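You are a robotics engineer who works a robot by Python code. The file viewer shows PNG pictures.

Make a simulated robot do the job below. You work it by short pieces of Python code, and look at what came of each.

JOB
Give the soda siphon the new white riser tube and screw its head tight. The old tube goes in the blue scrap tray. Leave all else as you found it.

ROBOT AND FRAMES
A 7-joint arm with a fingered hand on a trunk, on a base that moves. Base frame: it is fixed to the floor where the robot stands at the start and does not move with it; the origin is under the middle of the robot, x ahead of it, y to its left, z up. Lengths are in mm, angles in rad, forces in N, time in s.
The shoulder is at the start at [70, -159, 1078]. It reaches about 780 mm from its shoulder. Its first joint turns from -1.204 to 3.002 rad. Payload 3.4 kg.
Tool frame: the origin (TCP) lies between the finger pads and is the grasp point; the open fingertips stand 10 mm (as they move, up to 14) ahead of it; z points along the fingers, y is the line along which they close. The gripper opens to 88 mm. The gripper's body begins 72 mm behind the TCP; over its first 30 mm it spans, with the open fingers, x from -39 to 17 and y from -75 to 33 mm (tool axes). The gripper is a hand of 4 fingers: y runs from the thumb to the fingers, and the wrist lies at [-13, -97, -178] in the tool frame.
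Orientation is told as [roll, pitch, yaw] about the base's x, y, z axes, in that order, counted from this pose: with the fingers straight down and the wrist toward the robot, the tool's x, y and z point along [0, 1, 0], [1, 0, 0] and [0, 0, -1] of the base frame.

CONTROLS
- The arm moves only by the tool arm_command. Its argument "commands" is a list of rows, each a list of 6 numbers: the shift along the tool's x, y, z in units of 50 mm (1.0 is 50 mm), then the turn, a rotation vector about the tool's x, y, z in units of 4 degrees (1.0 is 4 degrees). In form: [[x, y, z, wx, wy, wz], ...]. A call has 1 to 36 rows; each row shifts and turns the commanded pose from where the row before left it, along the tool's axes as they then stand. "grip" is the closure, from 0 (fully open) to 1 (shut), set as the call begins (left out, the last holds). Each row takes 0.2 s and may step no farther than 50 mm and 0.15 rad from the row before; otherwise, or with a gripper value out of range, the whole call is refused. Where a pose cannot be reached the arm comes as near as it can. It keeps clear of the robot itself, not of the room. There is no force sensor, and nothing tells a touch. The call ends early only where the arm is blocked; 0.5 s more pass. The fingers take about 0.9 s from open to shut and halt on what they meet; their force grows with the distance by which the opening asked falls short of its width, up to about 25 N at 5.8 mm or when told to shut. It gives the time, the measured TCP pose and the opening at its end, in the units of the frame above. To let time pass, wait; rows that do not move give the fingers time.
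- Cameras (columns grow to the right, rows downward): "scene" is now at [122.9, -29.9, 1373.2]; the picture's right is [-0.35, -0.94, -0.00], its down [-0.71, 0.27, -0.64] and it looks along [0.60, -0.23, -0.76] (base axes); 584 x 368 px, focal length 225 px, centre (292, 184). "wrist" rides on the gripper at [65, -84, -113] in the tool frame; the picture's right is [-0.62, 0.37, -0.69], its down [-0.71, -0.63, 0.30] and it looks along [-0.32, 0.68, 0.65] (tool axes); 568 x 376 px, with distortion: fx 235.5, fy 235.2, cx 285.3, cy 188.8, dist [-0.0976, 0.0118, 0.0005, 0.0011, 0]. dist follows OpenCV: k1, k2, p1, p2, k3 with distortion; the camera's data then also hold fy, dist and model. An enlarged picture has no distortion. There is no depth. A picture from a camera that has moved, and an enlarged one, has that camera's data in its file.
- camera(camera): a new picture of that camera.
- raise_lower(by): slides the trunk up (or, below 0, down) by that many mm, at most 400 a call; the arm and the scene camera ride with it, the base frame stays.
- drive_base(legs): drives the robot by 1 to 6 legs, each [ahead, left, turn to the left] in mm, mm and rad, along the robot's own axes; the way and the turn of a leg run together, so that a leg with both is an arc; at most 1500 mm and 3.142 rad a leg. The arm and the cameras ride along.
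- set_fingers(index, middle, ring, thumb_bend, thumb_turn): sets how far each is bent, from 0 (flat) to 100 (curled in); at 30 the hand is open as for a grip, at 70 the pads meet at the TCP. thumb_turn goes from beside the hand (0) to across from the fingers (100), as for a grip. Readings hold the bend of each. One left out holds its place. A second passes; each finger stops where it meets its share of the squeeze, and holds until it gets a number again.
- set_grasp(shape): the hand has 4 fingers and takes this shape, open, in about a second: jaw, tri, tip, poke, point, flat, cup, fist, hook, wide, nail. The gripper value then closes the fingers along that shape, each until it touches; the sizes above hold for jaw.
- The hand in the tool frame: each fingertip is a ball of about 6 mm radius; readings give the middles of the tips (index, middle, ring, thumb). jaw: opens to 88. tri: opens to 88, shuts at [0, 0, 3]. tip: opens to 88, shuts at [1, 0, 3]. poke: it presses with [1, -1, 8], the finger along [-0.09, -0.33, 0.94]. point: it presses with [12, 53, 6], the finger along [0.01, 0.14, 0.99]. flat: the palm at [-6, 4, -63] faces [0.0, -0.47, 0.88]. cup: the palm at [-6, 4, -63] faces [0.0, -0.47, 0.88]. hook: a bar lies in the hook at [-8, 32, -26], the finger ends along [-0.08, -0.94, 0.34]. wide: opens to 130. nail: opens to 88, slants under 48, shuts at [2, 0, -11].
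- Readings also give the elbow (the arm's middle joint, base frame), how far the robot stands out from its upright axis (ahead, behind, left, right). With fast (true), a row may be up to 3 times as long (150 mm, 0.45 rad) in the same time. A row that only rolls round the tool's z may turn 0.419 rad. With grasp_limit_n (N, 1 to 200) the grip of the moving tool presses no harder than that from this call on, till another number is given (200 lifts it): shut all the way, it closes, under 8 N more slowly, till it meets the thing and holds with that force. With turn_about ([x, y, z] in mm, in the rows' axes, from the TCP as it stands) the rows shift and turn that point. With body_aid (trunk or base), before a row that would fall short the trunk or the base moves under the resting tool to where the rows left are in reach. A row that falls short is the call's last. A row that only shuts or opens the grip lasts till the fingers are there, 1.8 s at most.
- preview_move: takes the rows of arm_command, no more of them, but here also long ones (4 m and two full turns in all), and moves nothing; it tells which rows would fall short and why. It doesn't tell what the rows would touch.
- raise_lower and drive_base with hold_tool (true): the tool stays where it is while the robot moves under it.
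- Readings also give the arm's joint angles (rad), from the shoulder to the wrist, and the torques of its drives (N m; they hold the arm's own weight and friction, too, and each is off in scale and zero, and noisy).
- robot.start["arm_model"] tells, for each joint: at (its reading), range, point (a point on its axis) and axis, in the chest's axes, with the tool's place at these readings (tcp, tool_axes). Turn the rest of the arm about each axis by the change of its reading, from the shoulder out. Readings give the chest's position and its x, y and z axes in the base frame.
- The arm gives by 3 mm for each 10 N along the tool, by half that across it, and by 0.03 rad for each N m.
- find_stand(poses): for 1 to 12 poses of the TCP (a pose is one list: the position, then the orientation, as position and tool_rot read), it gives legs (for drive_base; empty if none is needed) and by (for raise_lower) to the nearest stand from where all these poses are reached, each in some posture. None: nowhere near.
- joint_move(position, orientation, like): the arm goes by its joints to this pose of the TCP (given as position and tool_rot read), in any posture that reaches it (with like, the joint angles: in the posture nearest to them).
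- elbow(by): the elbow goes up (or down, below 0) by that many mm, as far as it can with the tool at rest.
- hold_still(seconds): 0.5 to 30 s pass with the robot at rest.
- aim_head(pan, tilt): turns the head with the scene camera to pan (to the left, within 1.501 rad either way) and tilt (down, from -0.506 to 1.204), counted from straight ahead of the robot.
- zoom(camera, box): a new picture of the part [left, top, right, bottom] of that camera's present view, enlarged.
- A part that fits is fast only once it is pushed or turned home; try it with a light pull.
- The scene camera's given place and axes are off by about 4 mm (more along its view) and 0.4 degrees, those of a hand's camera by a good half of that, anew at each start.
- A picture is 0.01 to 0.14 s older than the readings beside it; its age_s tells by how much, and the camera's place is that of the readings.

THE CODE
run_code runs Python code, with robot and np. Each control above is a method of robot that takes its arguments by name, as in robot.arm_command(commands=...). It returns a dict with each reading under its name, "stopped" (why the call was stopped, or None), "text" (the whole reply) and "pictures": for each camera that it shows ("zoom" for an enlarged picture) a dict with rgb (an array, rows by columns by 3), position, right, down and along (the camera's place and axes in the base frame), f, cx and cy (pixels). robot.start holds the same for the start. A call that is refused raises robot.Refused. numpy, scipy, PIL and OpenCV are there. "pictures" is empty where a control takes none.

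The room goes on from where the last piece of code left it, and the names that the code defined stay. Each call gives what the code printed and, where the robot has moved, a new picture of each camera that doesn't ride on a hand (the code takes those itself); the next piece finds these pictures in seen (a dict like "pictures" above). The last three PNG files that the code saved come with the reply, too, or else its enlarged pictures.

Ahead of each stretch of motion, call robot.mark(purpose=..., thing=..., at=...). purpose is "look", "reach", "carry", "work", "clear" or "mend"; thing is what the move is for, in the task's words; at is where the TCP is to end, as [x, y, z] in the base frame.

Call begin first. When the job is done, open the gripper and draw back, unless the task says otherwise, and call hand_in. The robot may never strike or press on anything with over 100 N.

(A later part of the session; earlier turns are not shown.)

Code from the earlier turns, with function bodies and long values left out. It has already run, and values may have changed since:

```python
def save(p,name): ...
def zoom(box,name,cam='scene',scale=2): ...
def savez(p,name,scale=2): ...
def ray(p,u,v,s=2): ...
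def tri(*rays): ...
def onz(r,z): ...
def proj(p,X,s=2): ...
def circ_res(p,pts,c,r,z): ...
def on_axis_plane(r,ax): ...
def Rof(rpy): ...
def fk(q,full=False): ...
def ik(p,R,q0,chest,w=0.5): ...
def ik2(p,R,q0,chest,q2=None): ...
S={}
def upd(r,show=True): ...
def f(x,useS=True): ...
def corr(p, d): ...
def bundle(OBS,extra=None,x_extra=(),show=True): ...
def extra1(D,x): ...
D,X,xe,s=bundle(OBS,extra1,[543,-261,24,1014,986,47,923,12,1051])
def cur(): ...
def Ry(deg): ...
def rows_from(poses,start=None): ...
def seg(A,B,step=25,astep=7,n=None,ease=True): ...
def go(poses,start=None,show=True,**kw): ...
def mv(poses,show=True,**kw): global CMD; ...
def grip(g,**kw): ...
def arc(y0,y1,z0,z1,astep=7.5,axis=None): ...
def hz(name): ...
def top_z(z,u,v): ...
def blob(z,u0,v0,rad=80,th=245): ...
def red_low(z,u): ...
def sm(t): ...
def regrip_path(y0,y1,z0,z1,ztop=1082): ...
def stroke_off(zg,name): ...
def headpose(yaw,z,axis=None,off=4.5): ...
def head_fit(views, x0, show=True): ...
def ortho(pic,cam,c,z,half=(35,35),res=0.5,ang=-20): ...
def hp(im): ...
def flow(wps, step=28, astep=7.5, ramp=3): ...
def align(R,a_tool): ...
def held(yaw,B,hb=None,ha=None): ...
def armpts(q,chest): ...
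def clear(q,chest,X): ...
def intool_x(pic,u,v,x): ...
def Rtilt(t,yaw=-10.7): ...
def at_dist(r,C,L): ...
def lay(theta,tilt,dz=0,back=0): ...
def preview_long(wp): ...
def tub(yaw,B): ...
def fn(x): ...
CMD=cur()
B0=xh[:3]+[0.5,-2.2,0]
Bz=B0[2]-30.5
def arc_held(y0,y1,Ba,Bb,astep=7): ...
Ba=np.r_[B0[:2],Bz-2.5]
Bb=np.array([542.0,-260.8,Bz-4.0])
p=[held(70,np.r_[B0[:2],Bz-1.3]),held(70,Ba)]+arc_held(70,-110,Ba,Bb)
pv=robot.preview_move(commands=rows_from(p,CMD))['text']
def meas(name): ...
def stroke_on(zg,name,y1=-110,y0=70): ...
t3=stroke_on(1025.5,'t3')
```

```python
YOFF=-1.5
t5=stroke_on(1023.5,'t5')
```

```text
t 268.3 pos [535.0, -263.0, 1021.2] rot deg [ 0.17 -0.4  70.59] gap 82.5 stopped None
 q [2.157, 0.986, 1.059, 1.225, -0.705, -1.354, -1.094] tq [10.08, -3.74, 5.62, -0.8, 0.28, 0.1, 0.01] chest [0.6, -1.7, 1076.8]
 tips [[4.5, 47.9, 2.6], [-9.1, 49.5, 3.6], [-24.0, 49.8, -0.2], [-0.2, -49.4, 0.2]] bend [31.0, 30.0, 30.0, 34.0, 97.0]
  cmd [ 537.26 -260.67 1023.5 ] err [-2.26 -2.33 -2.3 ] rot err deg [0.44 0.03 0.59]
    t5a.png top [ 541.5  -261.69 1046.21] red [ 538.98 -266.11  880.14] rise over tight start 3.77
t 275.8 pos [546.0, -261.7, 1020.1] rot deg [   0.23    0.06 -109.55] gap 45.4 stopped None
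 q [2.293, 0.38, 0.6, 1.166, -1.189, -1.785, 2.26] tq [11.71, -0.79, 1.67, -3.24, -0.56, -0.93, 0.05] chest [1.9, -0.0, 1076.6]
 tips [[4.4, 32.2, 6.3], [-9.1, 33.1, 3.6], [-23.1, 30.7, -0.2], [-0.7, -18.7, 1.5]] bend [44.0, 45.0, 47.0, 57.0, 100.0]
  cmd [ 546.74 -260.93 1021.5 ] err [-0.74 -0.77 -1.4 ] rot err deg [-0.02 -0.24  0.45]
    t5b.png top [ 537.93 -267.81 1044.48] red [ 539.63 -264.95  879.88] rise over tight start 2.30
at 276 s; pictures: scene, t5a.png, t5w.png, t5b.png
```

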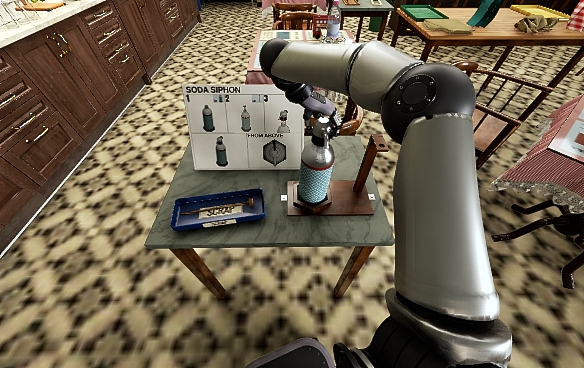

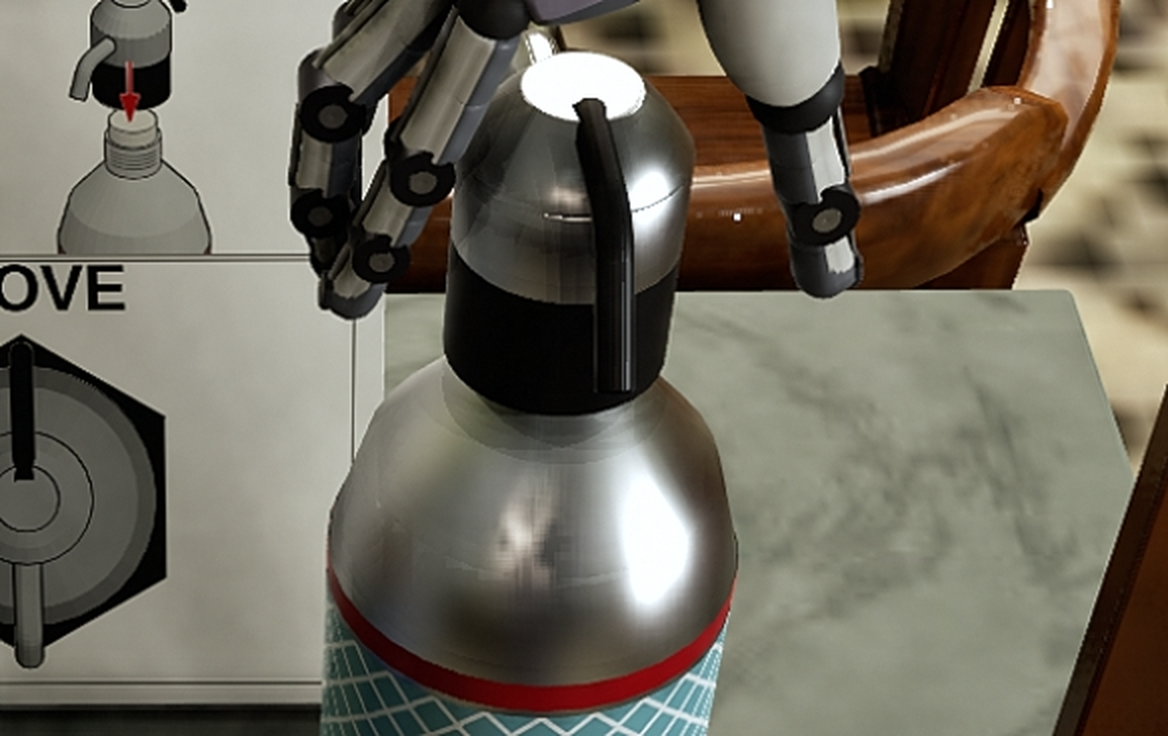

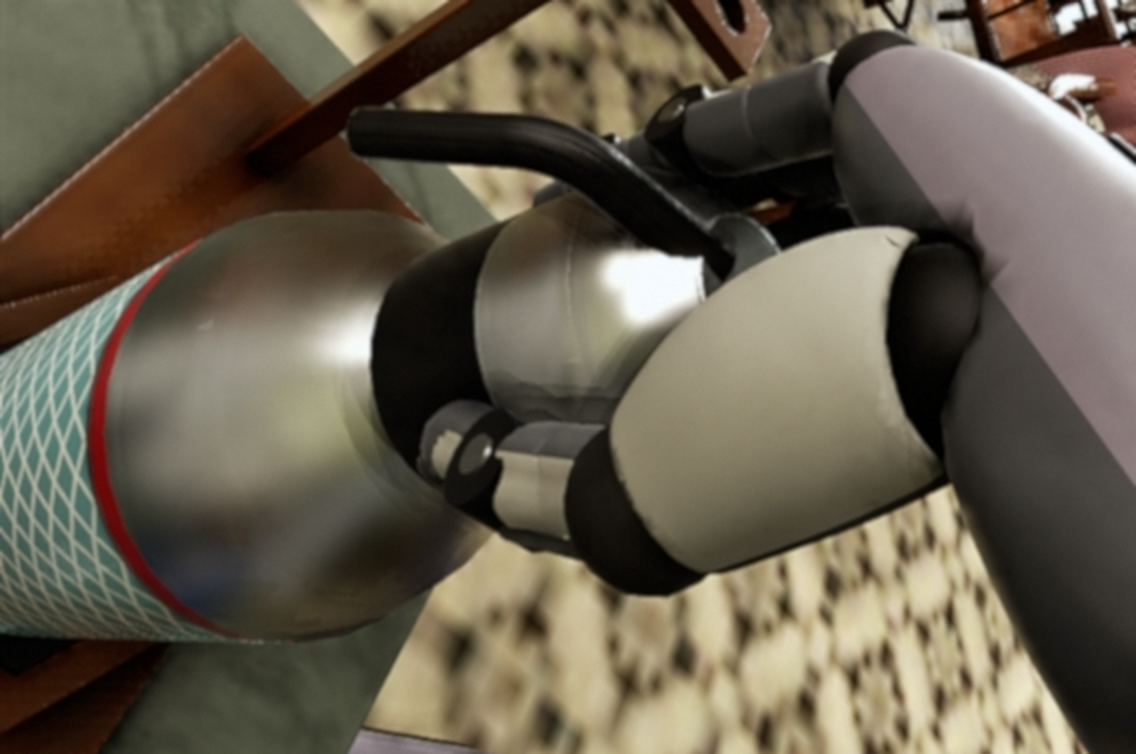

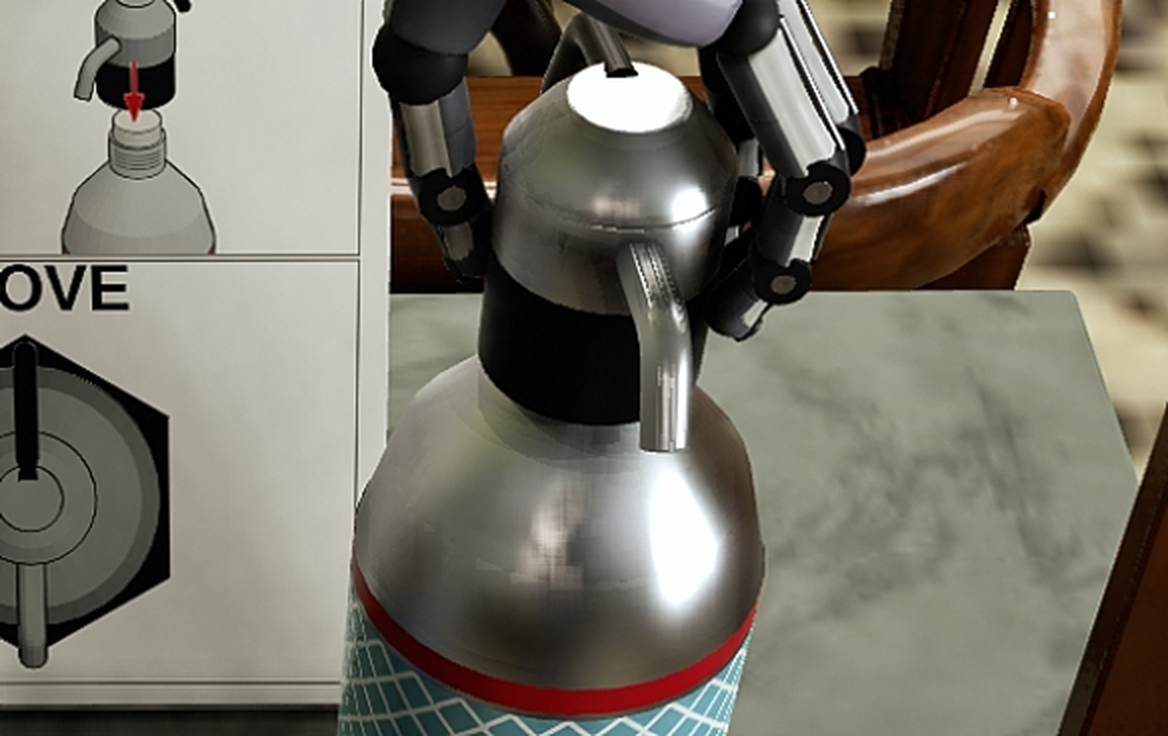

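```python
AXIS=np.array([543.4,-259.2]); AX0=np.array([541.7,-260.6])
def top_z(z,u,v): return on_axis_plane(ray(corr(z,D['s']),u,v),AX0)
def regrip_on(zg,name,y0=70):
    global YOFF
    yc=np.degrees(np.arctan2(CMD[1][1,1],CMD[1][0,1]))
    Pst=CMD[0].copy(); YOFF=0.0
    p=regrip_path(yc,y0,CMD[0][2],zg,zg+58)
    d=Pst[:2]-headpose(yc,0)[0][:2]
    p=[(P+np.r_[d,0]*(1-sm((i+1)/5)),R) for i,(P,R) in enumerate(p)]
    robot.mark(purpose='reach',thing='siphon head',at=[float(x) for x in p[-1][0]])
    r=mv([CMD]+p,grip=0.0)
    return meas(name+'a.png')
def turn(y0,y1,z0,z1,astep=7.5,yoff=None):
    global YOFF
    ya=YOFF; yb=ya if yoff is None else yoff
    n=int(np.ceil(abs(y1-y0)/astep)); w=np.ones(n+1); w[0]=0.5; w[-1]=0.5; s=np.cumsum(w)/w.sum(); p=[]
    for i,t in enumerate(s):
        YOFF=ya+(yb-ya)*sm((i+1)/3); p.append(headpose(y0+(y1-y0)*t,z0+(z1-z0)*t))
    return mv(p)
def ycen(): f=S['fingertips']; return (f[1][1]+f[3][1])/2+0.3
za,t,h=regrip_on(1023.0,'t6')
if S['stopped'] is None and np.hypot(t[0]-541.3,t[1]+261.5)<2.5:
    robot.mark(purpose='work',thing='siphon head',at=[float(x) for x in headpose(-110,1021)[0]])
    r=grip(1.0); print(ycen())
    w6a=zoom([180,150,380,330],'t6w0.png',cam='wrist')
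    r=turn(70,-50,1023,1021.8,yoff=-float(np.clip(ycen(),-4,4)))
    w6b=zoom([180,150,380,330],'t6w1.png',cam='wrist')
    zb,t,h=meas('t6b.png')
```

```text
t 282.8 pos [539.1, -257.2, 1021.1] rot deg [ 0.   -0.11 70.47] gap 87.2 stopped None
 q [2.119, 0.977, 1.115, 1.211, -0.735, -1.363, -1.077] tq [10.32, -4.23, 5.58, -1.05, 0.32, 0.25, -0.01] chest [0.7, -2.1, 1077.6]
 tips [[4.8, 48.8, 3.0], [-9.5, 50.3, 4.5], [-23.0, 50.2, 0.4], [0.3, -50.0, 0.5]] bend [31.0, 30.0, 30.0, 30.0, 97.0]
  cmd [ 539.17 -257.66 1023.  ] err [-0.07  0.46 -1.9 ] rot err deg [ 0.11 -0.04  0.47]
    t6a.png top [ 541.34 -261.26 1044.61] red [ 538.79 -265.72  880.49] rise over tight start 1.82
t 285.5 pos [538.7, -258.4, 1020.5] rot deg [ 0.    0.   70.42] gap 44.7 stopped None
 q [2.119, 0.977, 1.114, 1.211, -0.737, -1.363, -1.077] tq [10.05, -4.8, 5.42, -0.31, 0.73, 0.35, 0.04] chest [0.1, -2.9, 1076.9]
 tips [[5.2, 29.4, 6.0], [-10.9, 29.6, 3.9], [-23.5, 28.1, 0.5], [1.1, -22.6, 1.4]] bend [47.0, 49.0, 50.0, 55.0, 100.0]
3.8
t 289.3 pos [542.7, -253.7, 1018.6] rot deg [  0.23  -0.23 -49.05] gap 44.2 stopped None
 q [2.496, 0.745, 0.698, 1.717, -1.623, -1.351, 1.614] tq [8.48, -4.34, 4.4, -2.25, 0.13, 0.1, 0.08] chest [0.8, -1.7, 1077.4]
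 tips [[5.2, 29.4, 6.0], [-9.2, 29.7, 4.2], [-23.5, 28.1, 0.5], [-0.3, -21.7, 2.3]] bend [47.0, 48.0, 50.0, 60.0, 100.0]
  cmd [ 544.4 -253.4 1021.8] err [-1.7 -0.3 -3.2] rot err deg [-0.03 -0.32  0.96]
    t6b.png top [ 539.55 -264.41 1044.4 ] red [ 538.79 -265.71  880.49] rise over tight start 1.61
at 289 s; pictures: scene, t6w0.png, t6w1.png, t6b.png
```

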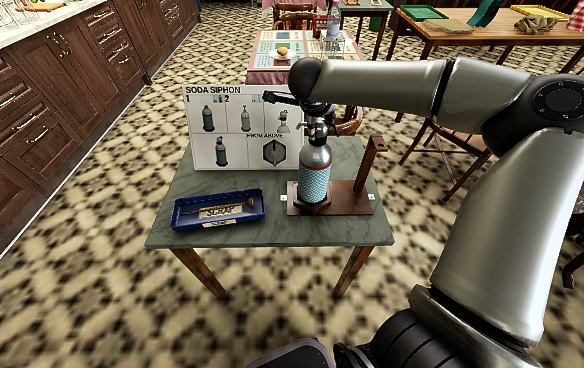

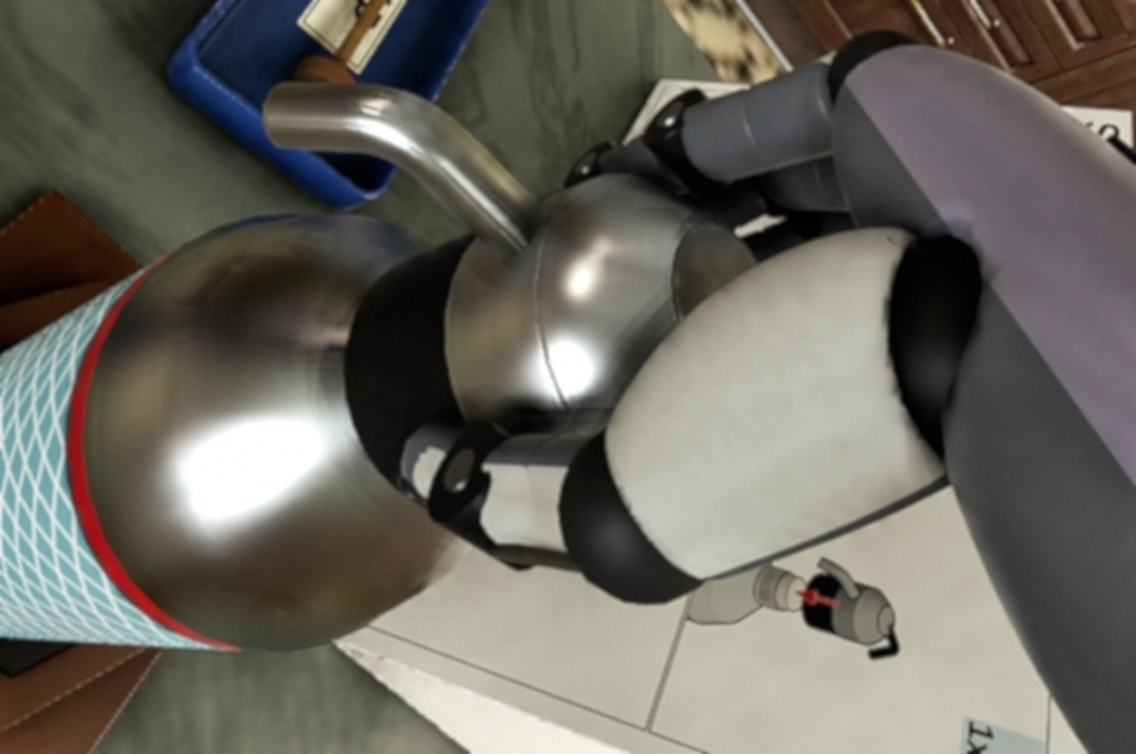

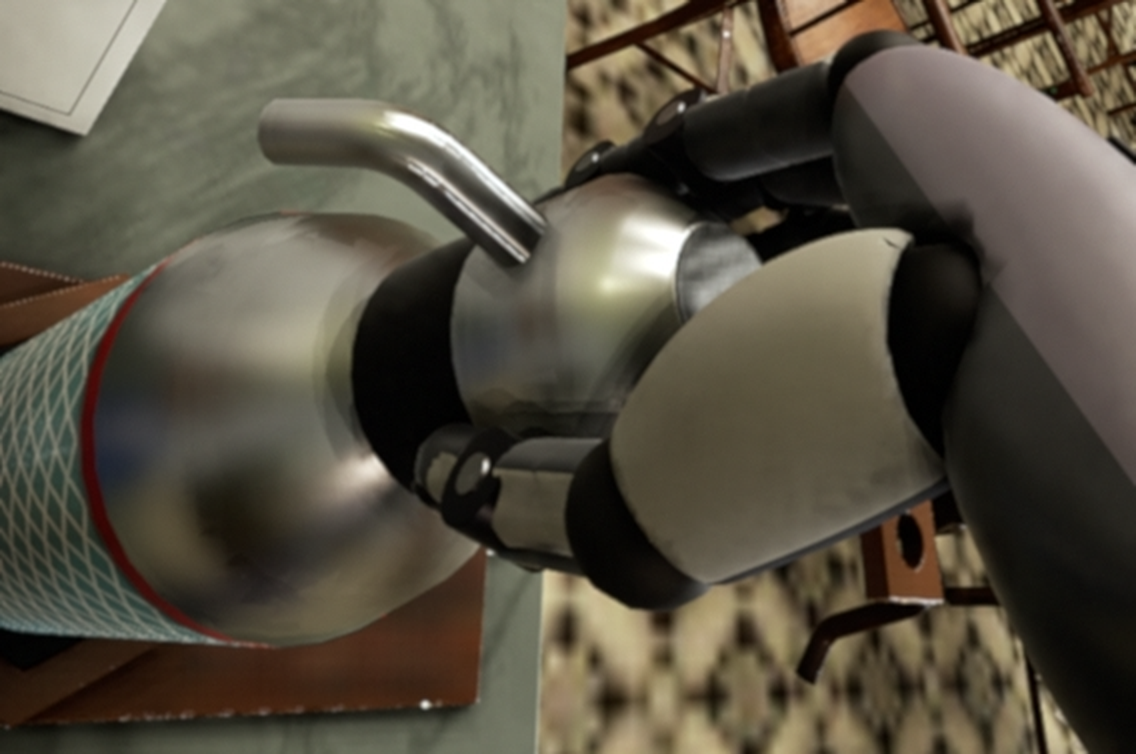

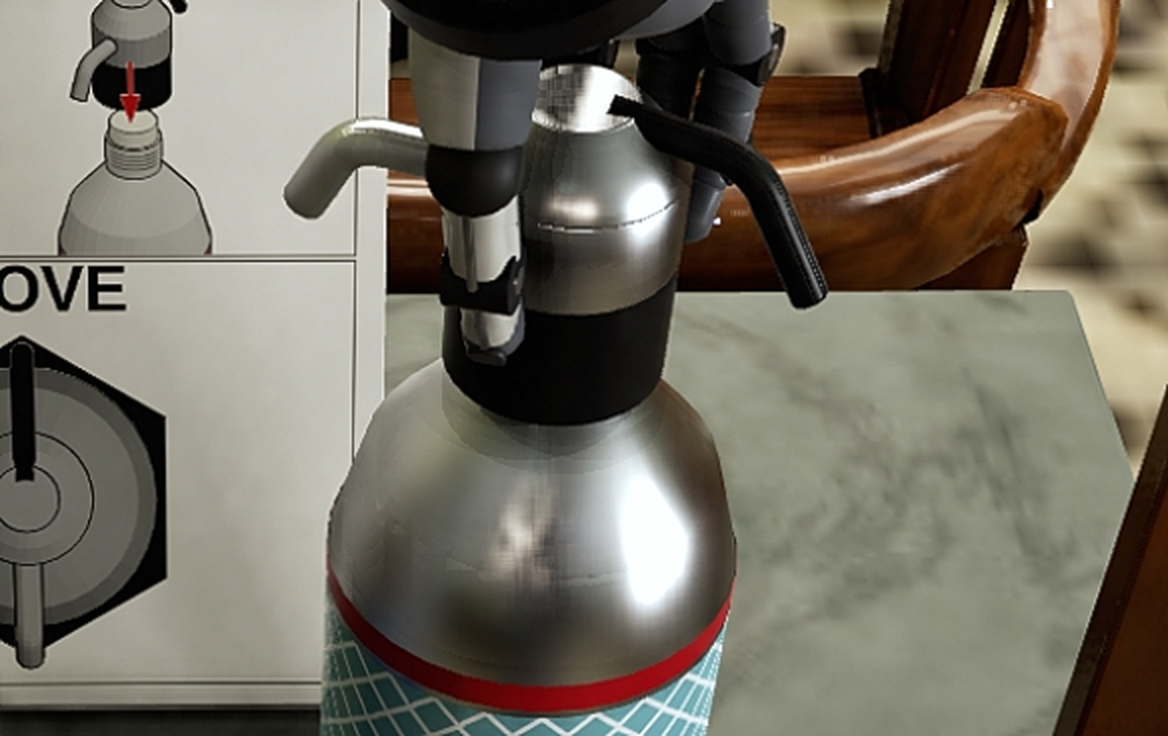

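```python
r=turn(-50,-110,1021.8,1021.2,astep=6)
w6c=zoom([180,150,380,330],'t6w2.png',cam='wrist')
zb,t,h=meas('t6c.png')
for y in (-125,-140,-155):
    print(y,robot.preview_move(commands=rows_from(arc(-110,y,1021.2,1021),CMD))['text'].split('\n')[0])
```

```text
t 292.0 pos [548.8, -256.3, 1019.2] rot deg [   0.     -0.23 -109.32] gap 44.6 stopped None
 q [2.265, 0.372, 0.63, 1.141, -1.206, -1.805, 2.26] tq [11.44, -2.86, 3.74, -2.57, 0.48, 0.15, 0.05] chest [-0.2, -2.0, 1079.1]
 tips [[4.3, 30.7, 5.4], [-9.7, 29.6, 4.4], [-23.5, 28.1, 0.5], [1.0, -21.5, 1.6]] bend [46.0, 48.0, 50.0, 55.0, 100.0]
  cmd [ 548.93 -257.17 1021.2 ] err [-0.13  0.87 -2.  ] rot err deg [-0.22  0.08  0.68]
    t6c.png top [ 541.76 -260.5  1043.31] red [ 538.66 -265.94  880.58] rise over tight start 0.43
-125 every row is in reach
-140 every row is in reach
-155 every row is in reach
at 292 s; pictures: scene, t6w2.png, t6c.png
```

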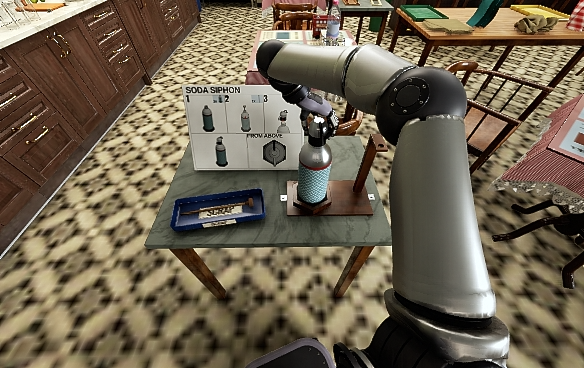

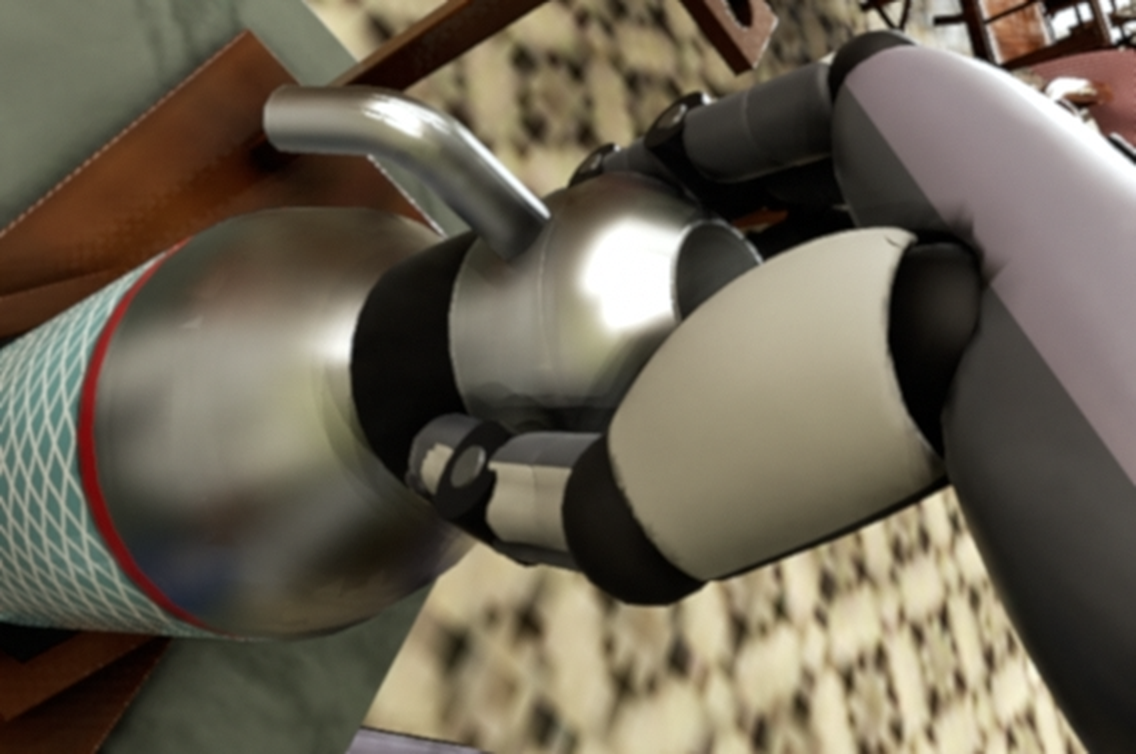

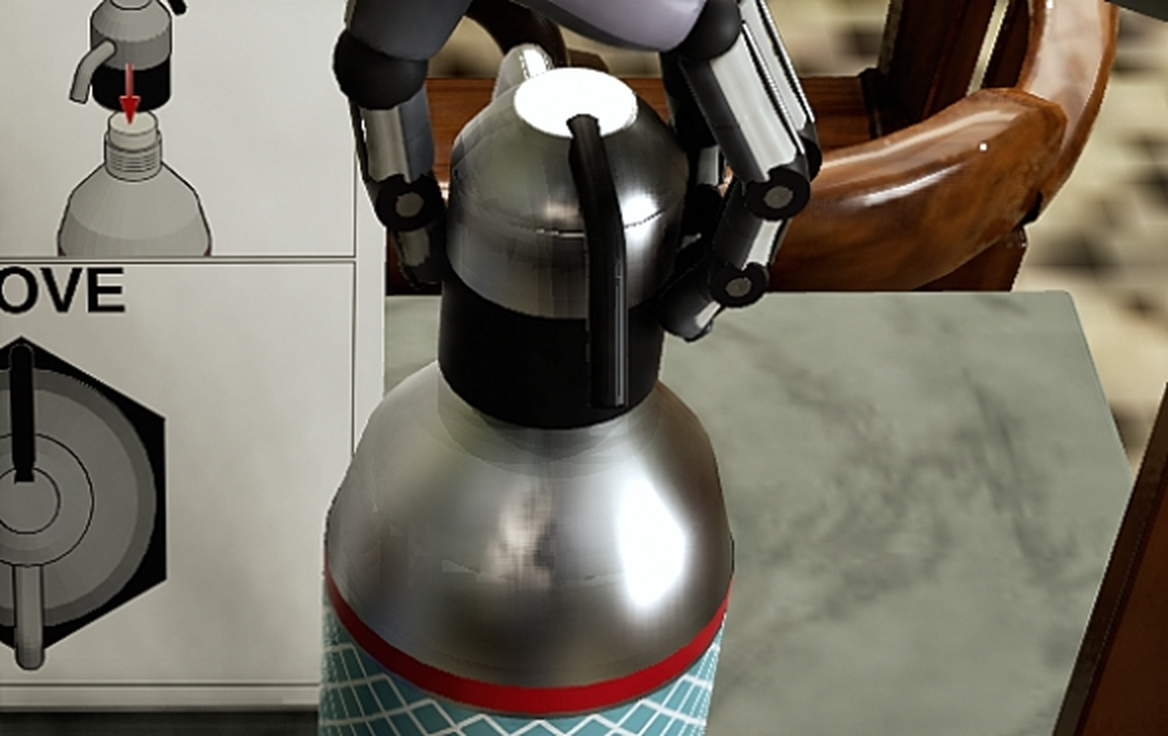

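```python
robot.mark(purpose='work',thing='siphon head',at=[float(x) for x in headpose(-155,1021)[0]])
r=turn(-110,-135,1021.2,1020.9,astep=4,yoff=-3.5)
w6d=zoom([180,150,380,330],'t6w3.png',cam='wrist')
zb,t,h=meas('t6d.png')
```

```text
t 294.2 pos [548.1, -259.4, 1019.5] rot deg [   0.06   -0.34 -134.13] gap 45.2 stopped None
 q [2.162, 0.194, 0.374, 0.785, -0.843, -1.941, 2.407] tq [12.94, -2.48, 2.09, -3.74, 0.37, -0.27, 0.08] chest [1.2, -1.6, 1076.7]
 tips [[4.3, 30.7, 5.4], [-9.3, 30.0, 4.6], [-23.5, 28.1, 0.5], [-1.3, -21.8, 1.7]] bend [46.0, 48.0, 50.0, 59.0, 100.0]
  cmd [ 549.06 -259.91 1020.9 ] err [-0.96  0.51 -1.4 ] rot err deg [-0.29  0.2   0.87]
    t6d.png top [ 541.52 -260.92 1042.71] red [ 538.85 -265.62  880.14] rise over tight start 0.26
at 294 s; pictures: scene, t6w3.png, t6d.png
```

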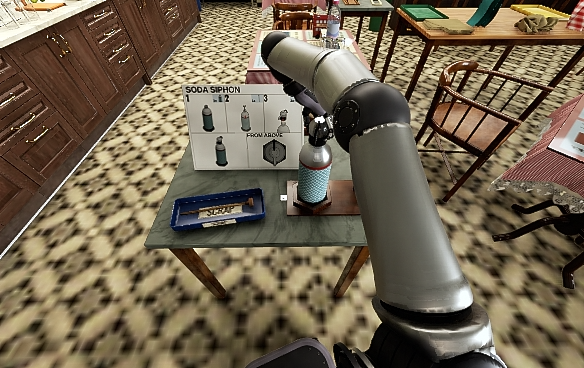

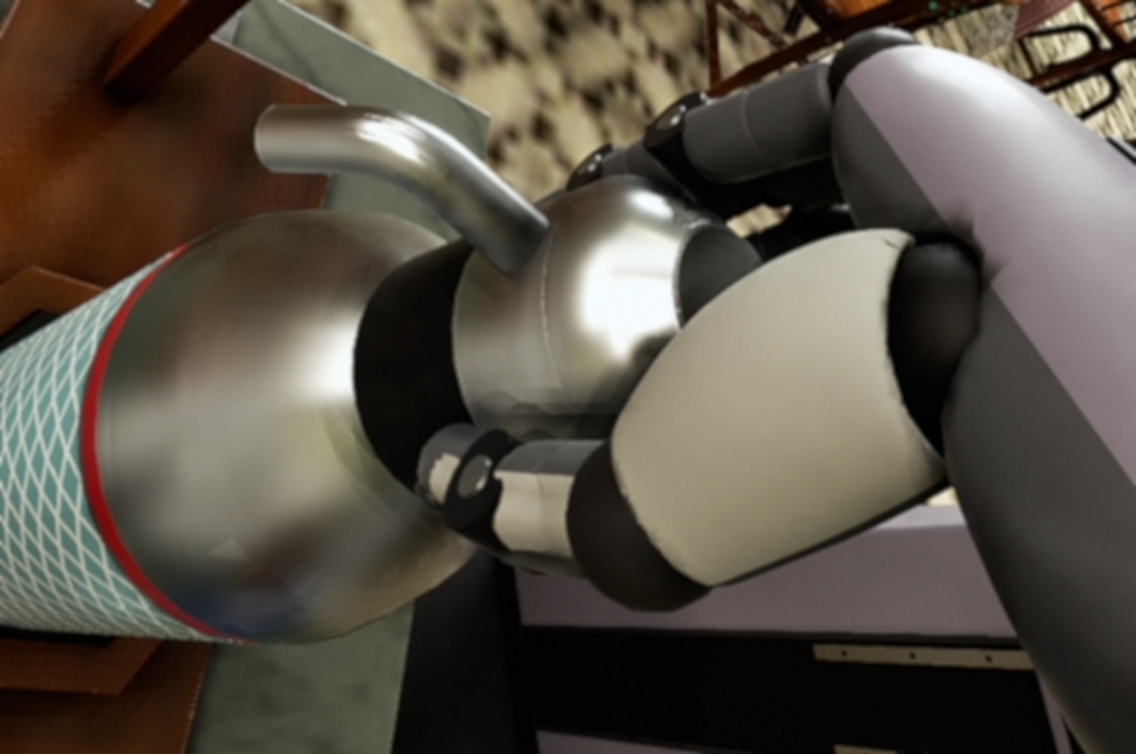

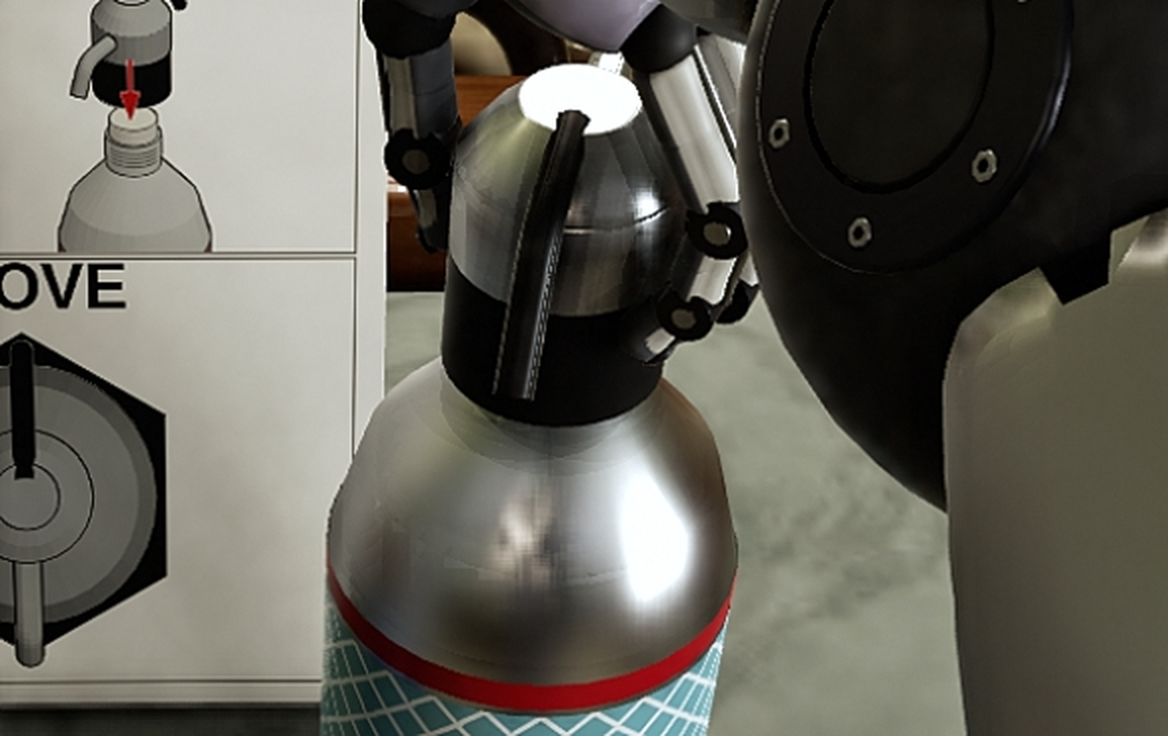

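```python
def lever_dir(z,u,v,zz=1014.7):
    X=onz(ray(corr(z,D['s']),u,v),zz); return X, np.degrees(np.arctan2(X[1]-AX0[1],X[0]-AX0[0])), np.hypot(*(X[:2]-AX0))
print(lever_dir(zb,514,392))
print(robot.preview_move(commands=rows_from(arc(-135,-155,1020.9,1020.7,4),CMD))['text'].split('\n')[0])
r=turn(-135,-155,1020.9,1020.7,astep=3.5)
w6e=zoom([180,150,380,330],'t6w4.png',cam='wrist')
ze=hz('t6e.png')
```

```text
(array([ 502.93, -231.13, 1014.7 ]), np.float64(142.75744877771305), np.float64(48.69644615474871))
would fall short: row 5 (row 5: joint 6 at its end (1 is at the shoulder); short by 1.0 mm and 0.052 rad; the last pose is in reach with the trunk moved by 50.0 mm; with body_aid the robot looks for a place from which the rows are in reach)
t 295.9 pos [547.4, -261.1, 1018.9] rot deg [   0.      0.23 -148.45] gap 44.1 stopped None
 q [2.03, -0.056, -0.466, 0.536, -0.021, -2.011, 2.307] tq [13.22, -1.72, -0.71, -3.45, 0.48, -0.49, 0.2] chest [1.2, -1.6, 1077.0]
 tips [[5.0, 30.0, 5.6], [-7.7, 30.1, 2.7], [-23.5, 28.1, 0.5], [-1.2, -22.6, 2.3]] bend [47.0, 48.0, 50.0, 60.0, 100.0]
  cmd [ 548.47 -261.8  1020.7 ] err [-1.07  0.7  -1.8 ] rot err deg [ 0.11 -0.2   6.55]
[ 124.1  -29.8 1372.4] 1381.9 120.3 441.6
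at 296 s; pictures: scene, t6w4.png, t6e.png
```

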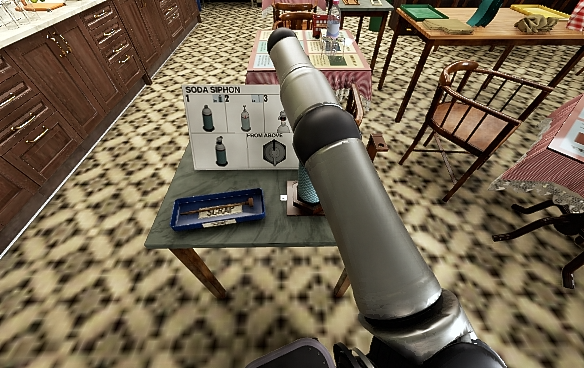

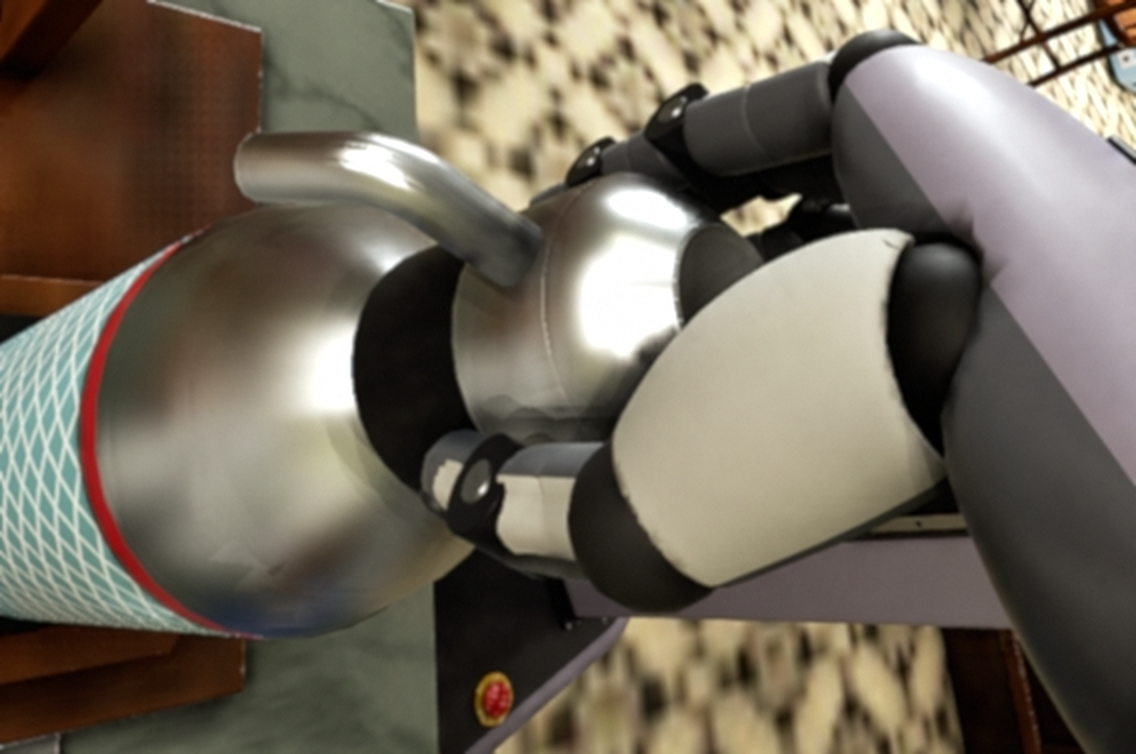

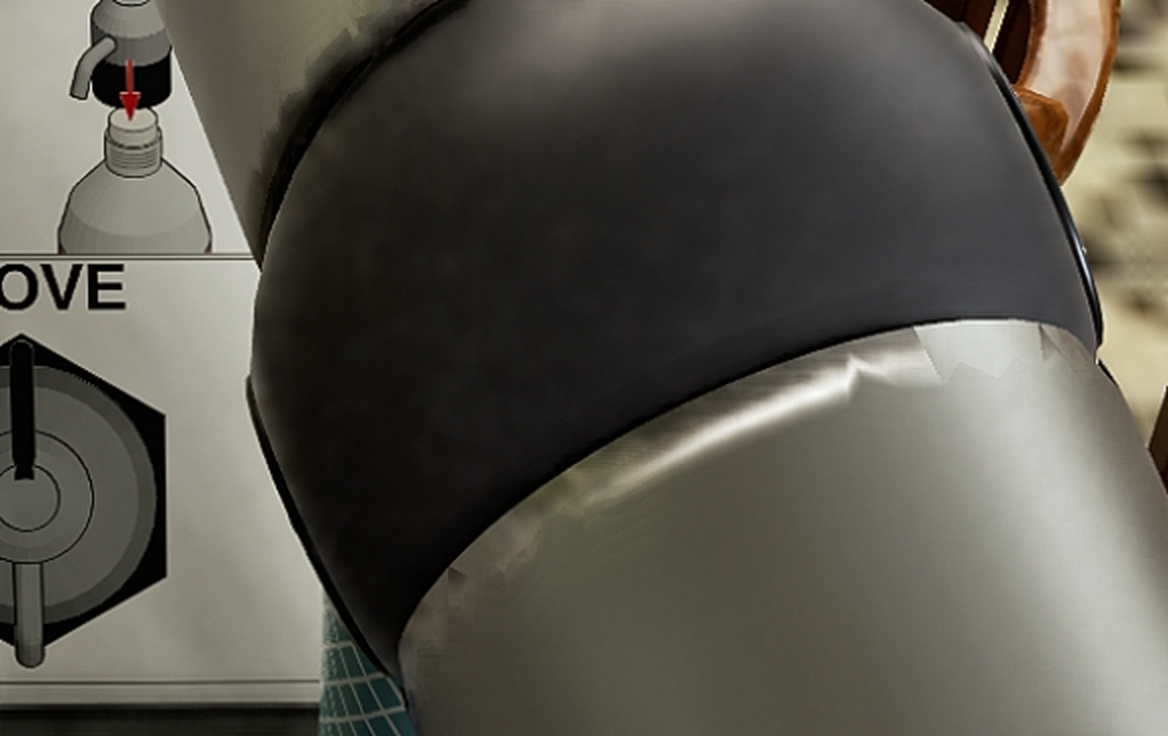

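```python
wc=corr(w6e,D['w']); 
X=onz(ray(wc,243,168),1008); print('spout dir',np.degrees(np.arctan2(X[1]-AX0[1],X[0]-AX0[0])),np.hypot(*(X[:2]-AX0)))
for ww,(u,v) in ((w6c,(272,119)),(w6d,(262,138))):
    X=onz(ray(corr(ww,D['w']),u,v),1008); print('earlier',np.degrees(np.arctan2(X[1]-AX0[1],X[0]-AX0[0])),np.hypot(*(X[:2]-AX0)))
CMD=cur(); AXIS=np.array([542.4,-259.8]); YOFF=-0.5
y0=np.degrees(S['tool_rot'][2]); y1=50
n=29; w=np.ones(n); w[:3]=[0.25,0.5,0.8]; w[-4:]=[0.8,0.55,0.3,0.1]; s=np.cumsum(w)/w.sum()
d=CMD[0][:2]-headpose(y0,0)[0][:2]; p=[]
for i,t in enumerate(s):
    y=y0+(y1-y0)*t
    z=CMD[0][2]+(1078-CMD[0][2])*sm((y+135)/52) if y<-40 else 1020+(1078-1020)*sm((n-1-i)/9)
    P,R=headpose(y,z); p.append((P+np.r_[d,0]*(1-sm((i+1)/6)),R))
print([(round(np.degrees(np.arctan2(R[1,1],R[0,1]))),round(P[2])) for P,R in p])
pv=robot.preview_move(commands=rows_from(p,CMD))['text'];print(pv)
if 'every row is in reach' in pv:
    robot.mark(purpose='reach',thing='siphon head',at=[float(x) for x in p[-1][0]])
    r=mv([CMD]+p,grip=0.0)
    za,t,h=meas('t7a.png')
    w7a=zoom([180,150,380,330],'t7w0.png',cam='wrist')
```

```text
spout dir -43.962307537074444 58.22379315282781
earlier -12.330009089881695 59.39465212133303
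earlier -35.86385691881359 58.70235578566806
[(-146, 1019), (-143, 1019), (-136, 1019), (-128, 1021), (-121, 1030), (-113, 1042), (-105, 1055), (-97, 1067), (-89, 1076), (-81, 1078), (-74, 1078), (-66, 1078), (-58, 1078), (-50, 1078), (-42, 1078), (-34, 1078), (-26, 1078), (-19, 1078), (-11, 1078), (-3, 1078), (5, 1076), (13, 1071), (21, 1063), (28, 1054), (36, 1044), (43, 1035), (47, 1027), (49, 1022), (50, 1020)]
every row is in reach
fingertips at the last pose, as now bent (base frame): [[555.0, -231.0, 1014.0], [564.0, -239.0, 1016.0], [574.0, -251.0, 1019.0], [526.0, -275.0, 1017.0]]
t 303.7 pos [540.3, -257.2, 1018.0] rot deg [-0.06  0.11 49.1 ] gap 88.1 stopped None
 q [2.545, 0.906, 0.506, 1.443, -0.553, -0.974, -0.826] tq [9.65, -5.58, 4.91, -2.15, 0.16, 0.36, 0.04] chest [0.6, -2.0, 1077.5]
 tips [[5.7, 49.3, 1.8], [-9.2, 49.5, 3.8], [-22.9, 49.0, -0.2], [0.0, -51.1, 1.7]] bend [30.0, 30.0, 30.0, 29.0, 97.0]
  cmd [ 538.63 -257.29 1020.  ] err [ 1.67  0.09 -2.  ] rot err deg [-0.12  0.03 -0.9 ]
    t7a.png top [ 540.82 -262.18 1043.12] red [ 538.75 -265.79  880.46] rise over tight start 0.36
at 304 s; pictures: scene, t7a.png, t7w0.png
```

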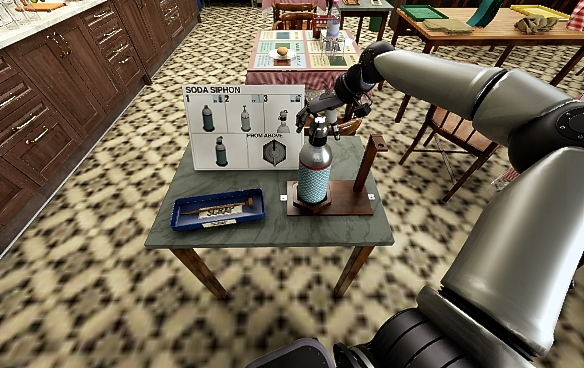

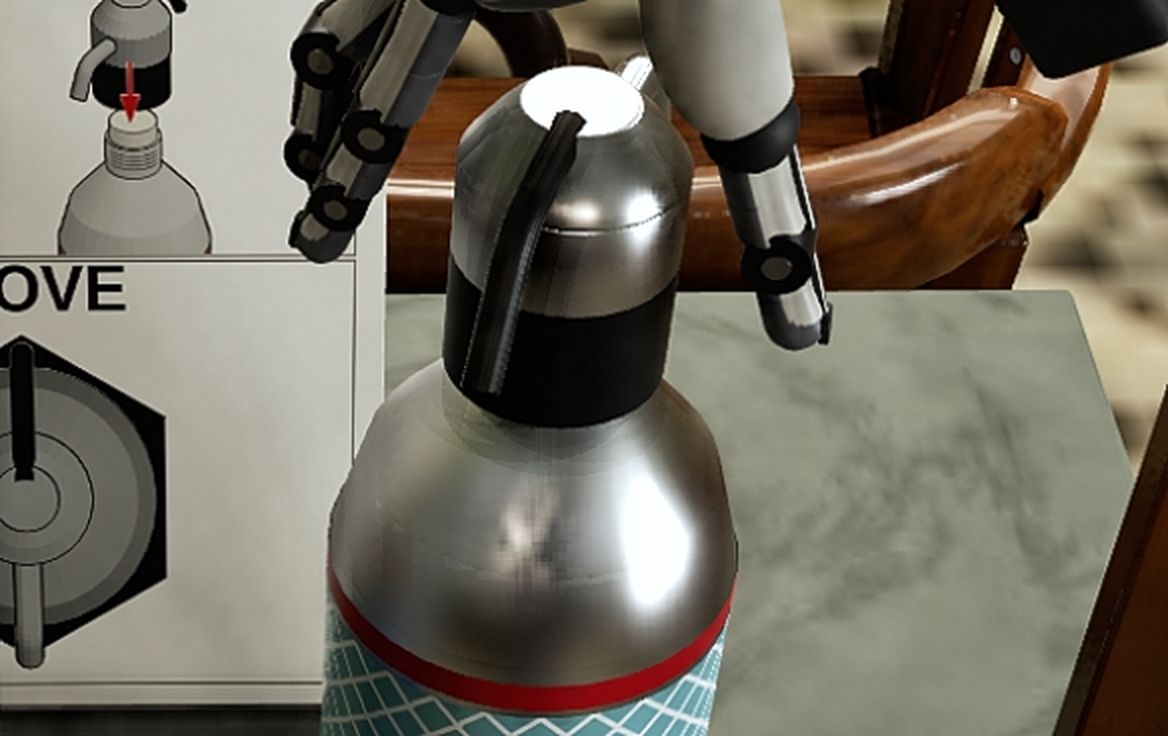

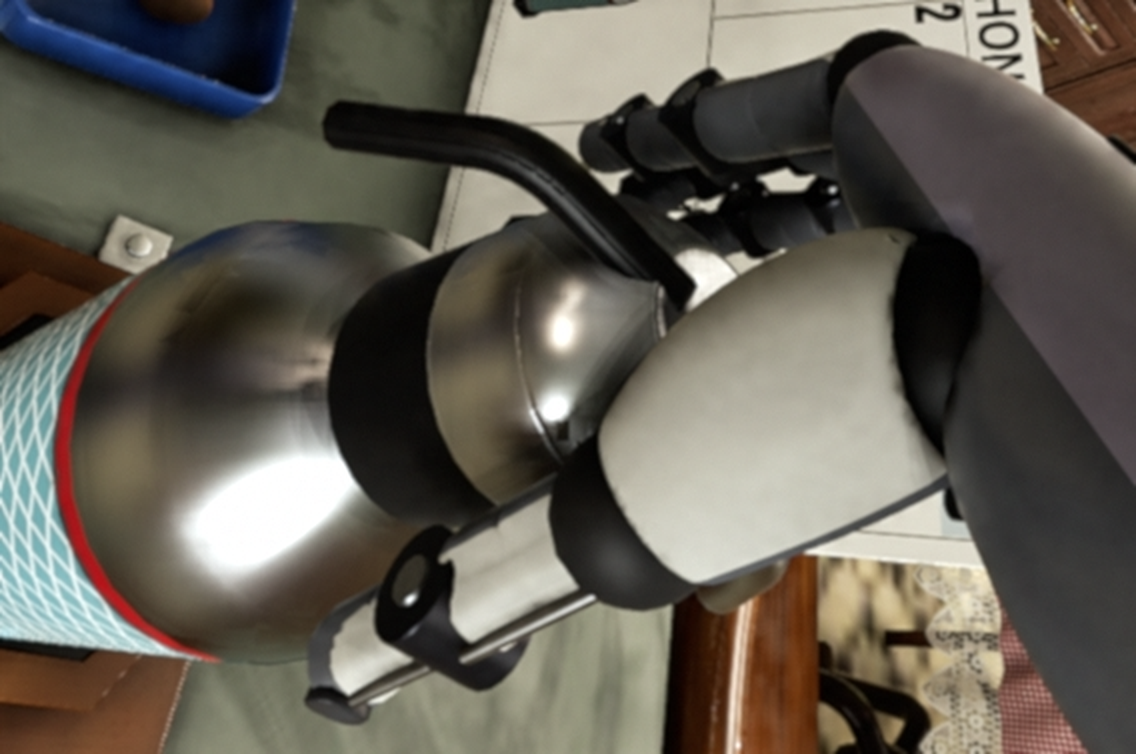

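```python
print(lever_dir(za,482,386))
robot.mark(purpose='work',thing='siphon head',at=[float(x) for x in headpose(5,1020)[0]])
r=grip(1.0); print(ycen())
w7b=zoom([180,150,380,330],'t7w1.png',cam='wrist')
r=turn(50,20,1020,1019.7,astep=3.5,yoff=-float(np.clip(ycen(),-3,3)))
w7c=zoom([180,150,380,330],'t7w2.png',cam='wrist')
z7c=hz('t7c.png')
```

```text
(array([ 507.51, -226.5 , 1014.7 ]), np.float64(135.07849418009212), np.float64(48.28869503133529))
t 306.3 pos [540.0, -257.5, 1017.8] rot deg [-0.06  0.17 48.99] gap 34.2 stopped None
 q [2.545, 0.906, 0.504, 1.443, -0.553, -0.974, -0.824] tq [9.82, -6.57, 5.82, -3.24, 0.27, 0.58, 0.0] chest [0.5, -2.0, 1077.5]
 tips [[5.8, 24.3, 3.5], [-8.8, 26.7, 3.6], [-22.7, 19.4, 0.2], [0.3, -27.5, 3.4]] bend [53.0, 52.0, 58.0, 55.0, 100.0]
-0.10000000000000037
t 309.2 pos [543.2, -252.1, 1018.4] rot deg [ 0.06 -1.26 19.77] gap 21.9 stopped None
 q [2.782, 0.754, 0.209, 1.688, -0.71, -0.614, -0.169] tq [9.14, -5.62, 1.99, -4.75, -0.85, -0.47, 0.07] chest [1.0, -1.0, 1077.8]
 tips [[4.0, 12.7, 2.1], [-9.5, 19.2, 3.2], [-23.9, 19.5, -0.2], [11.7, -4.2, -2.7]] bend [65.0, 57.0, 59.0, 62.0, 94.0]
  cmd [ 540.95 -255.54 1019.7 ] err [ 2.25  3.44 -1.3 ] rot err deg [ 0.48 -1.17 -0.23]
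[ 124.3  -28.1 1372.1] 1381.9 120.3 441.6
at 309 s; pictures: scene, t7w1.png, t7w2.png, t7c.png
```

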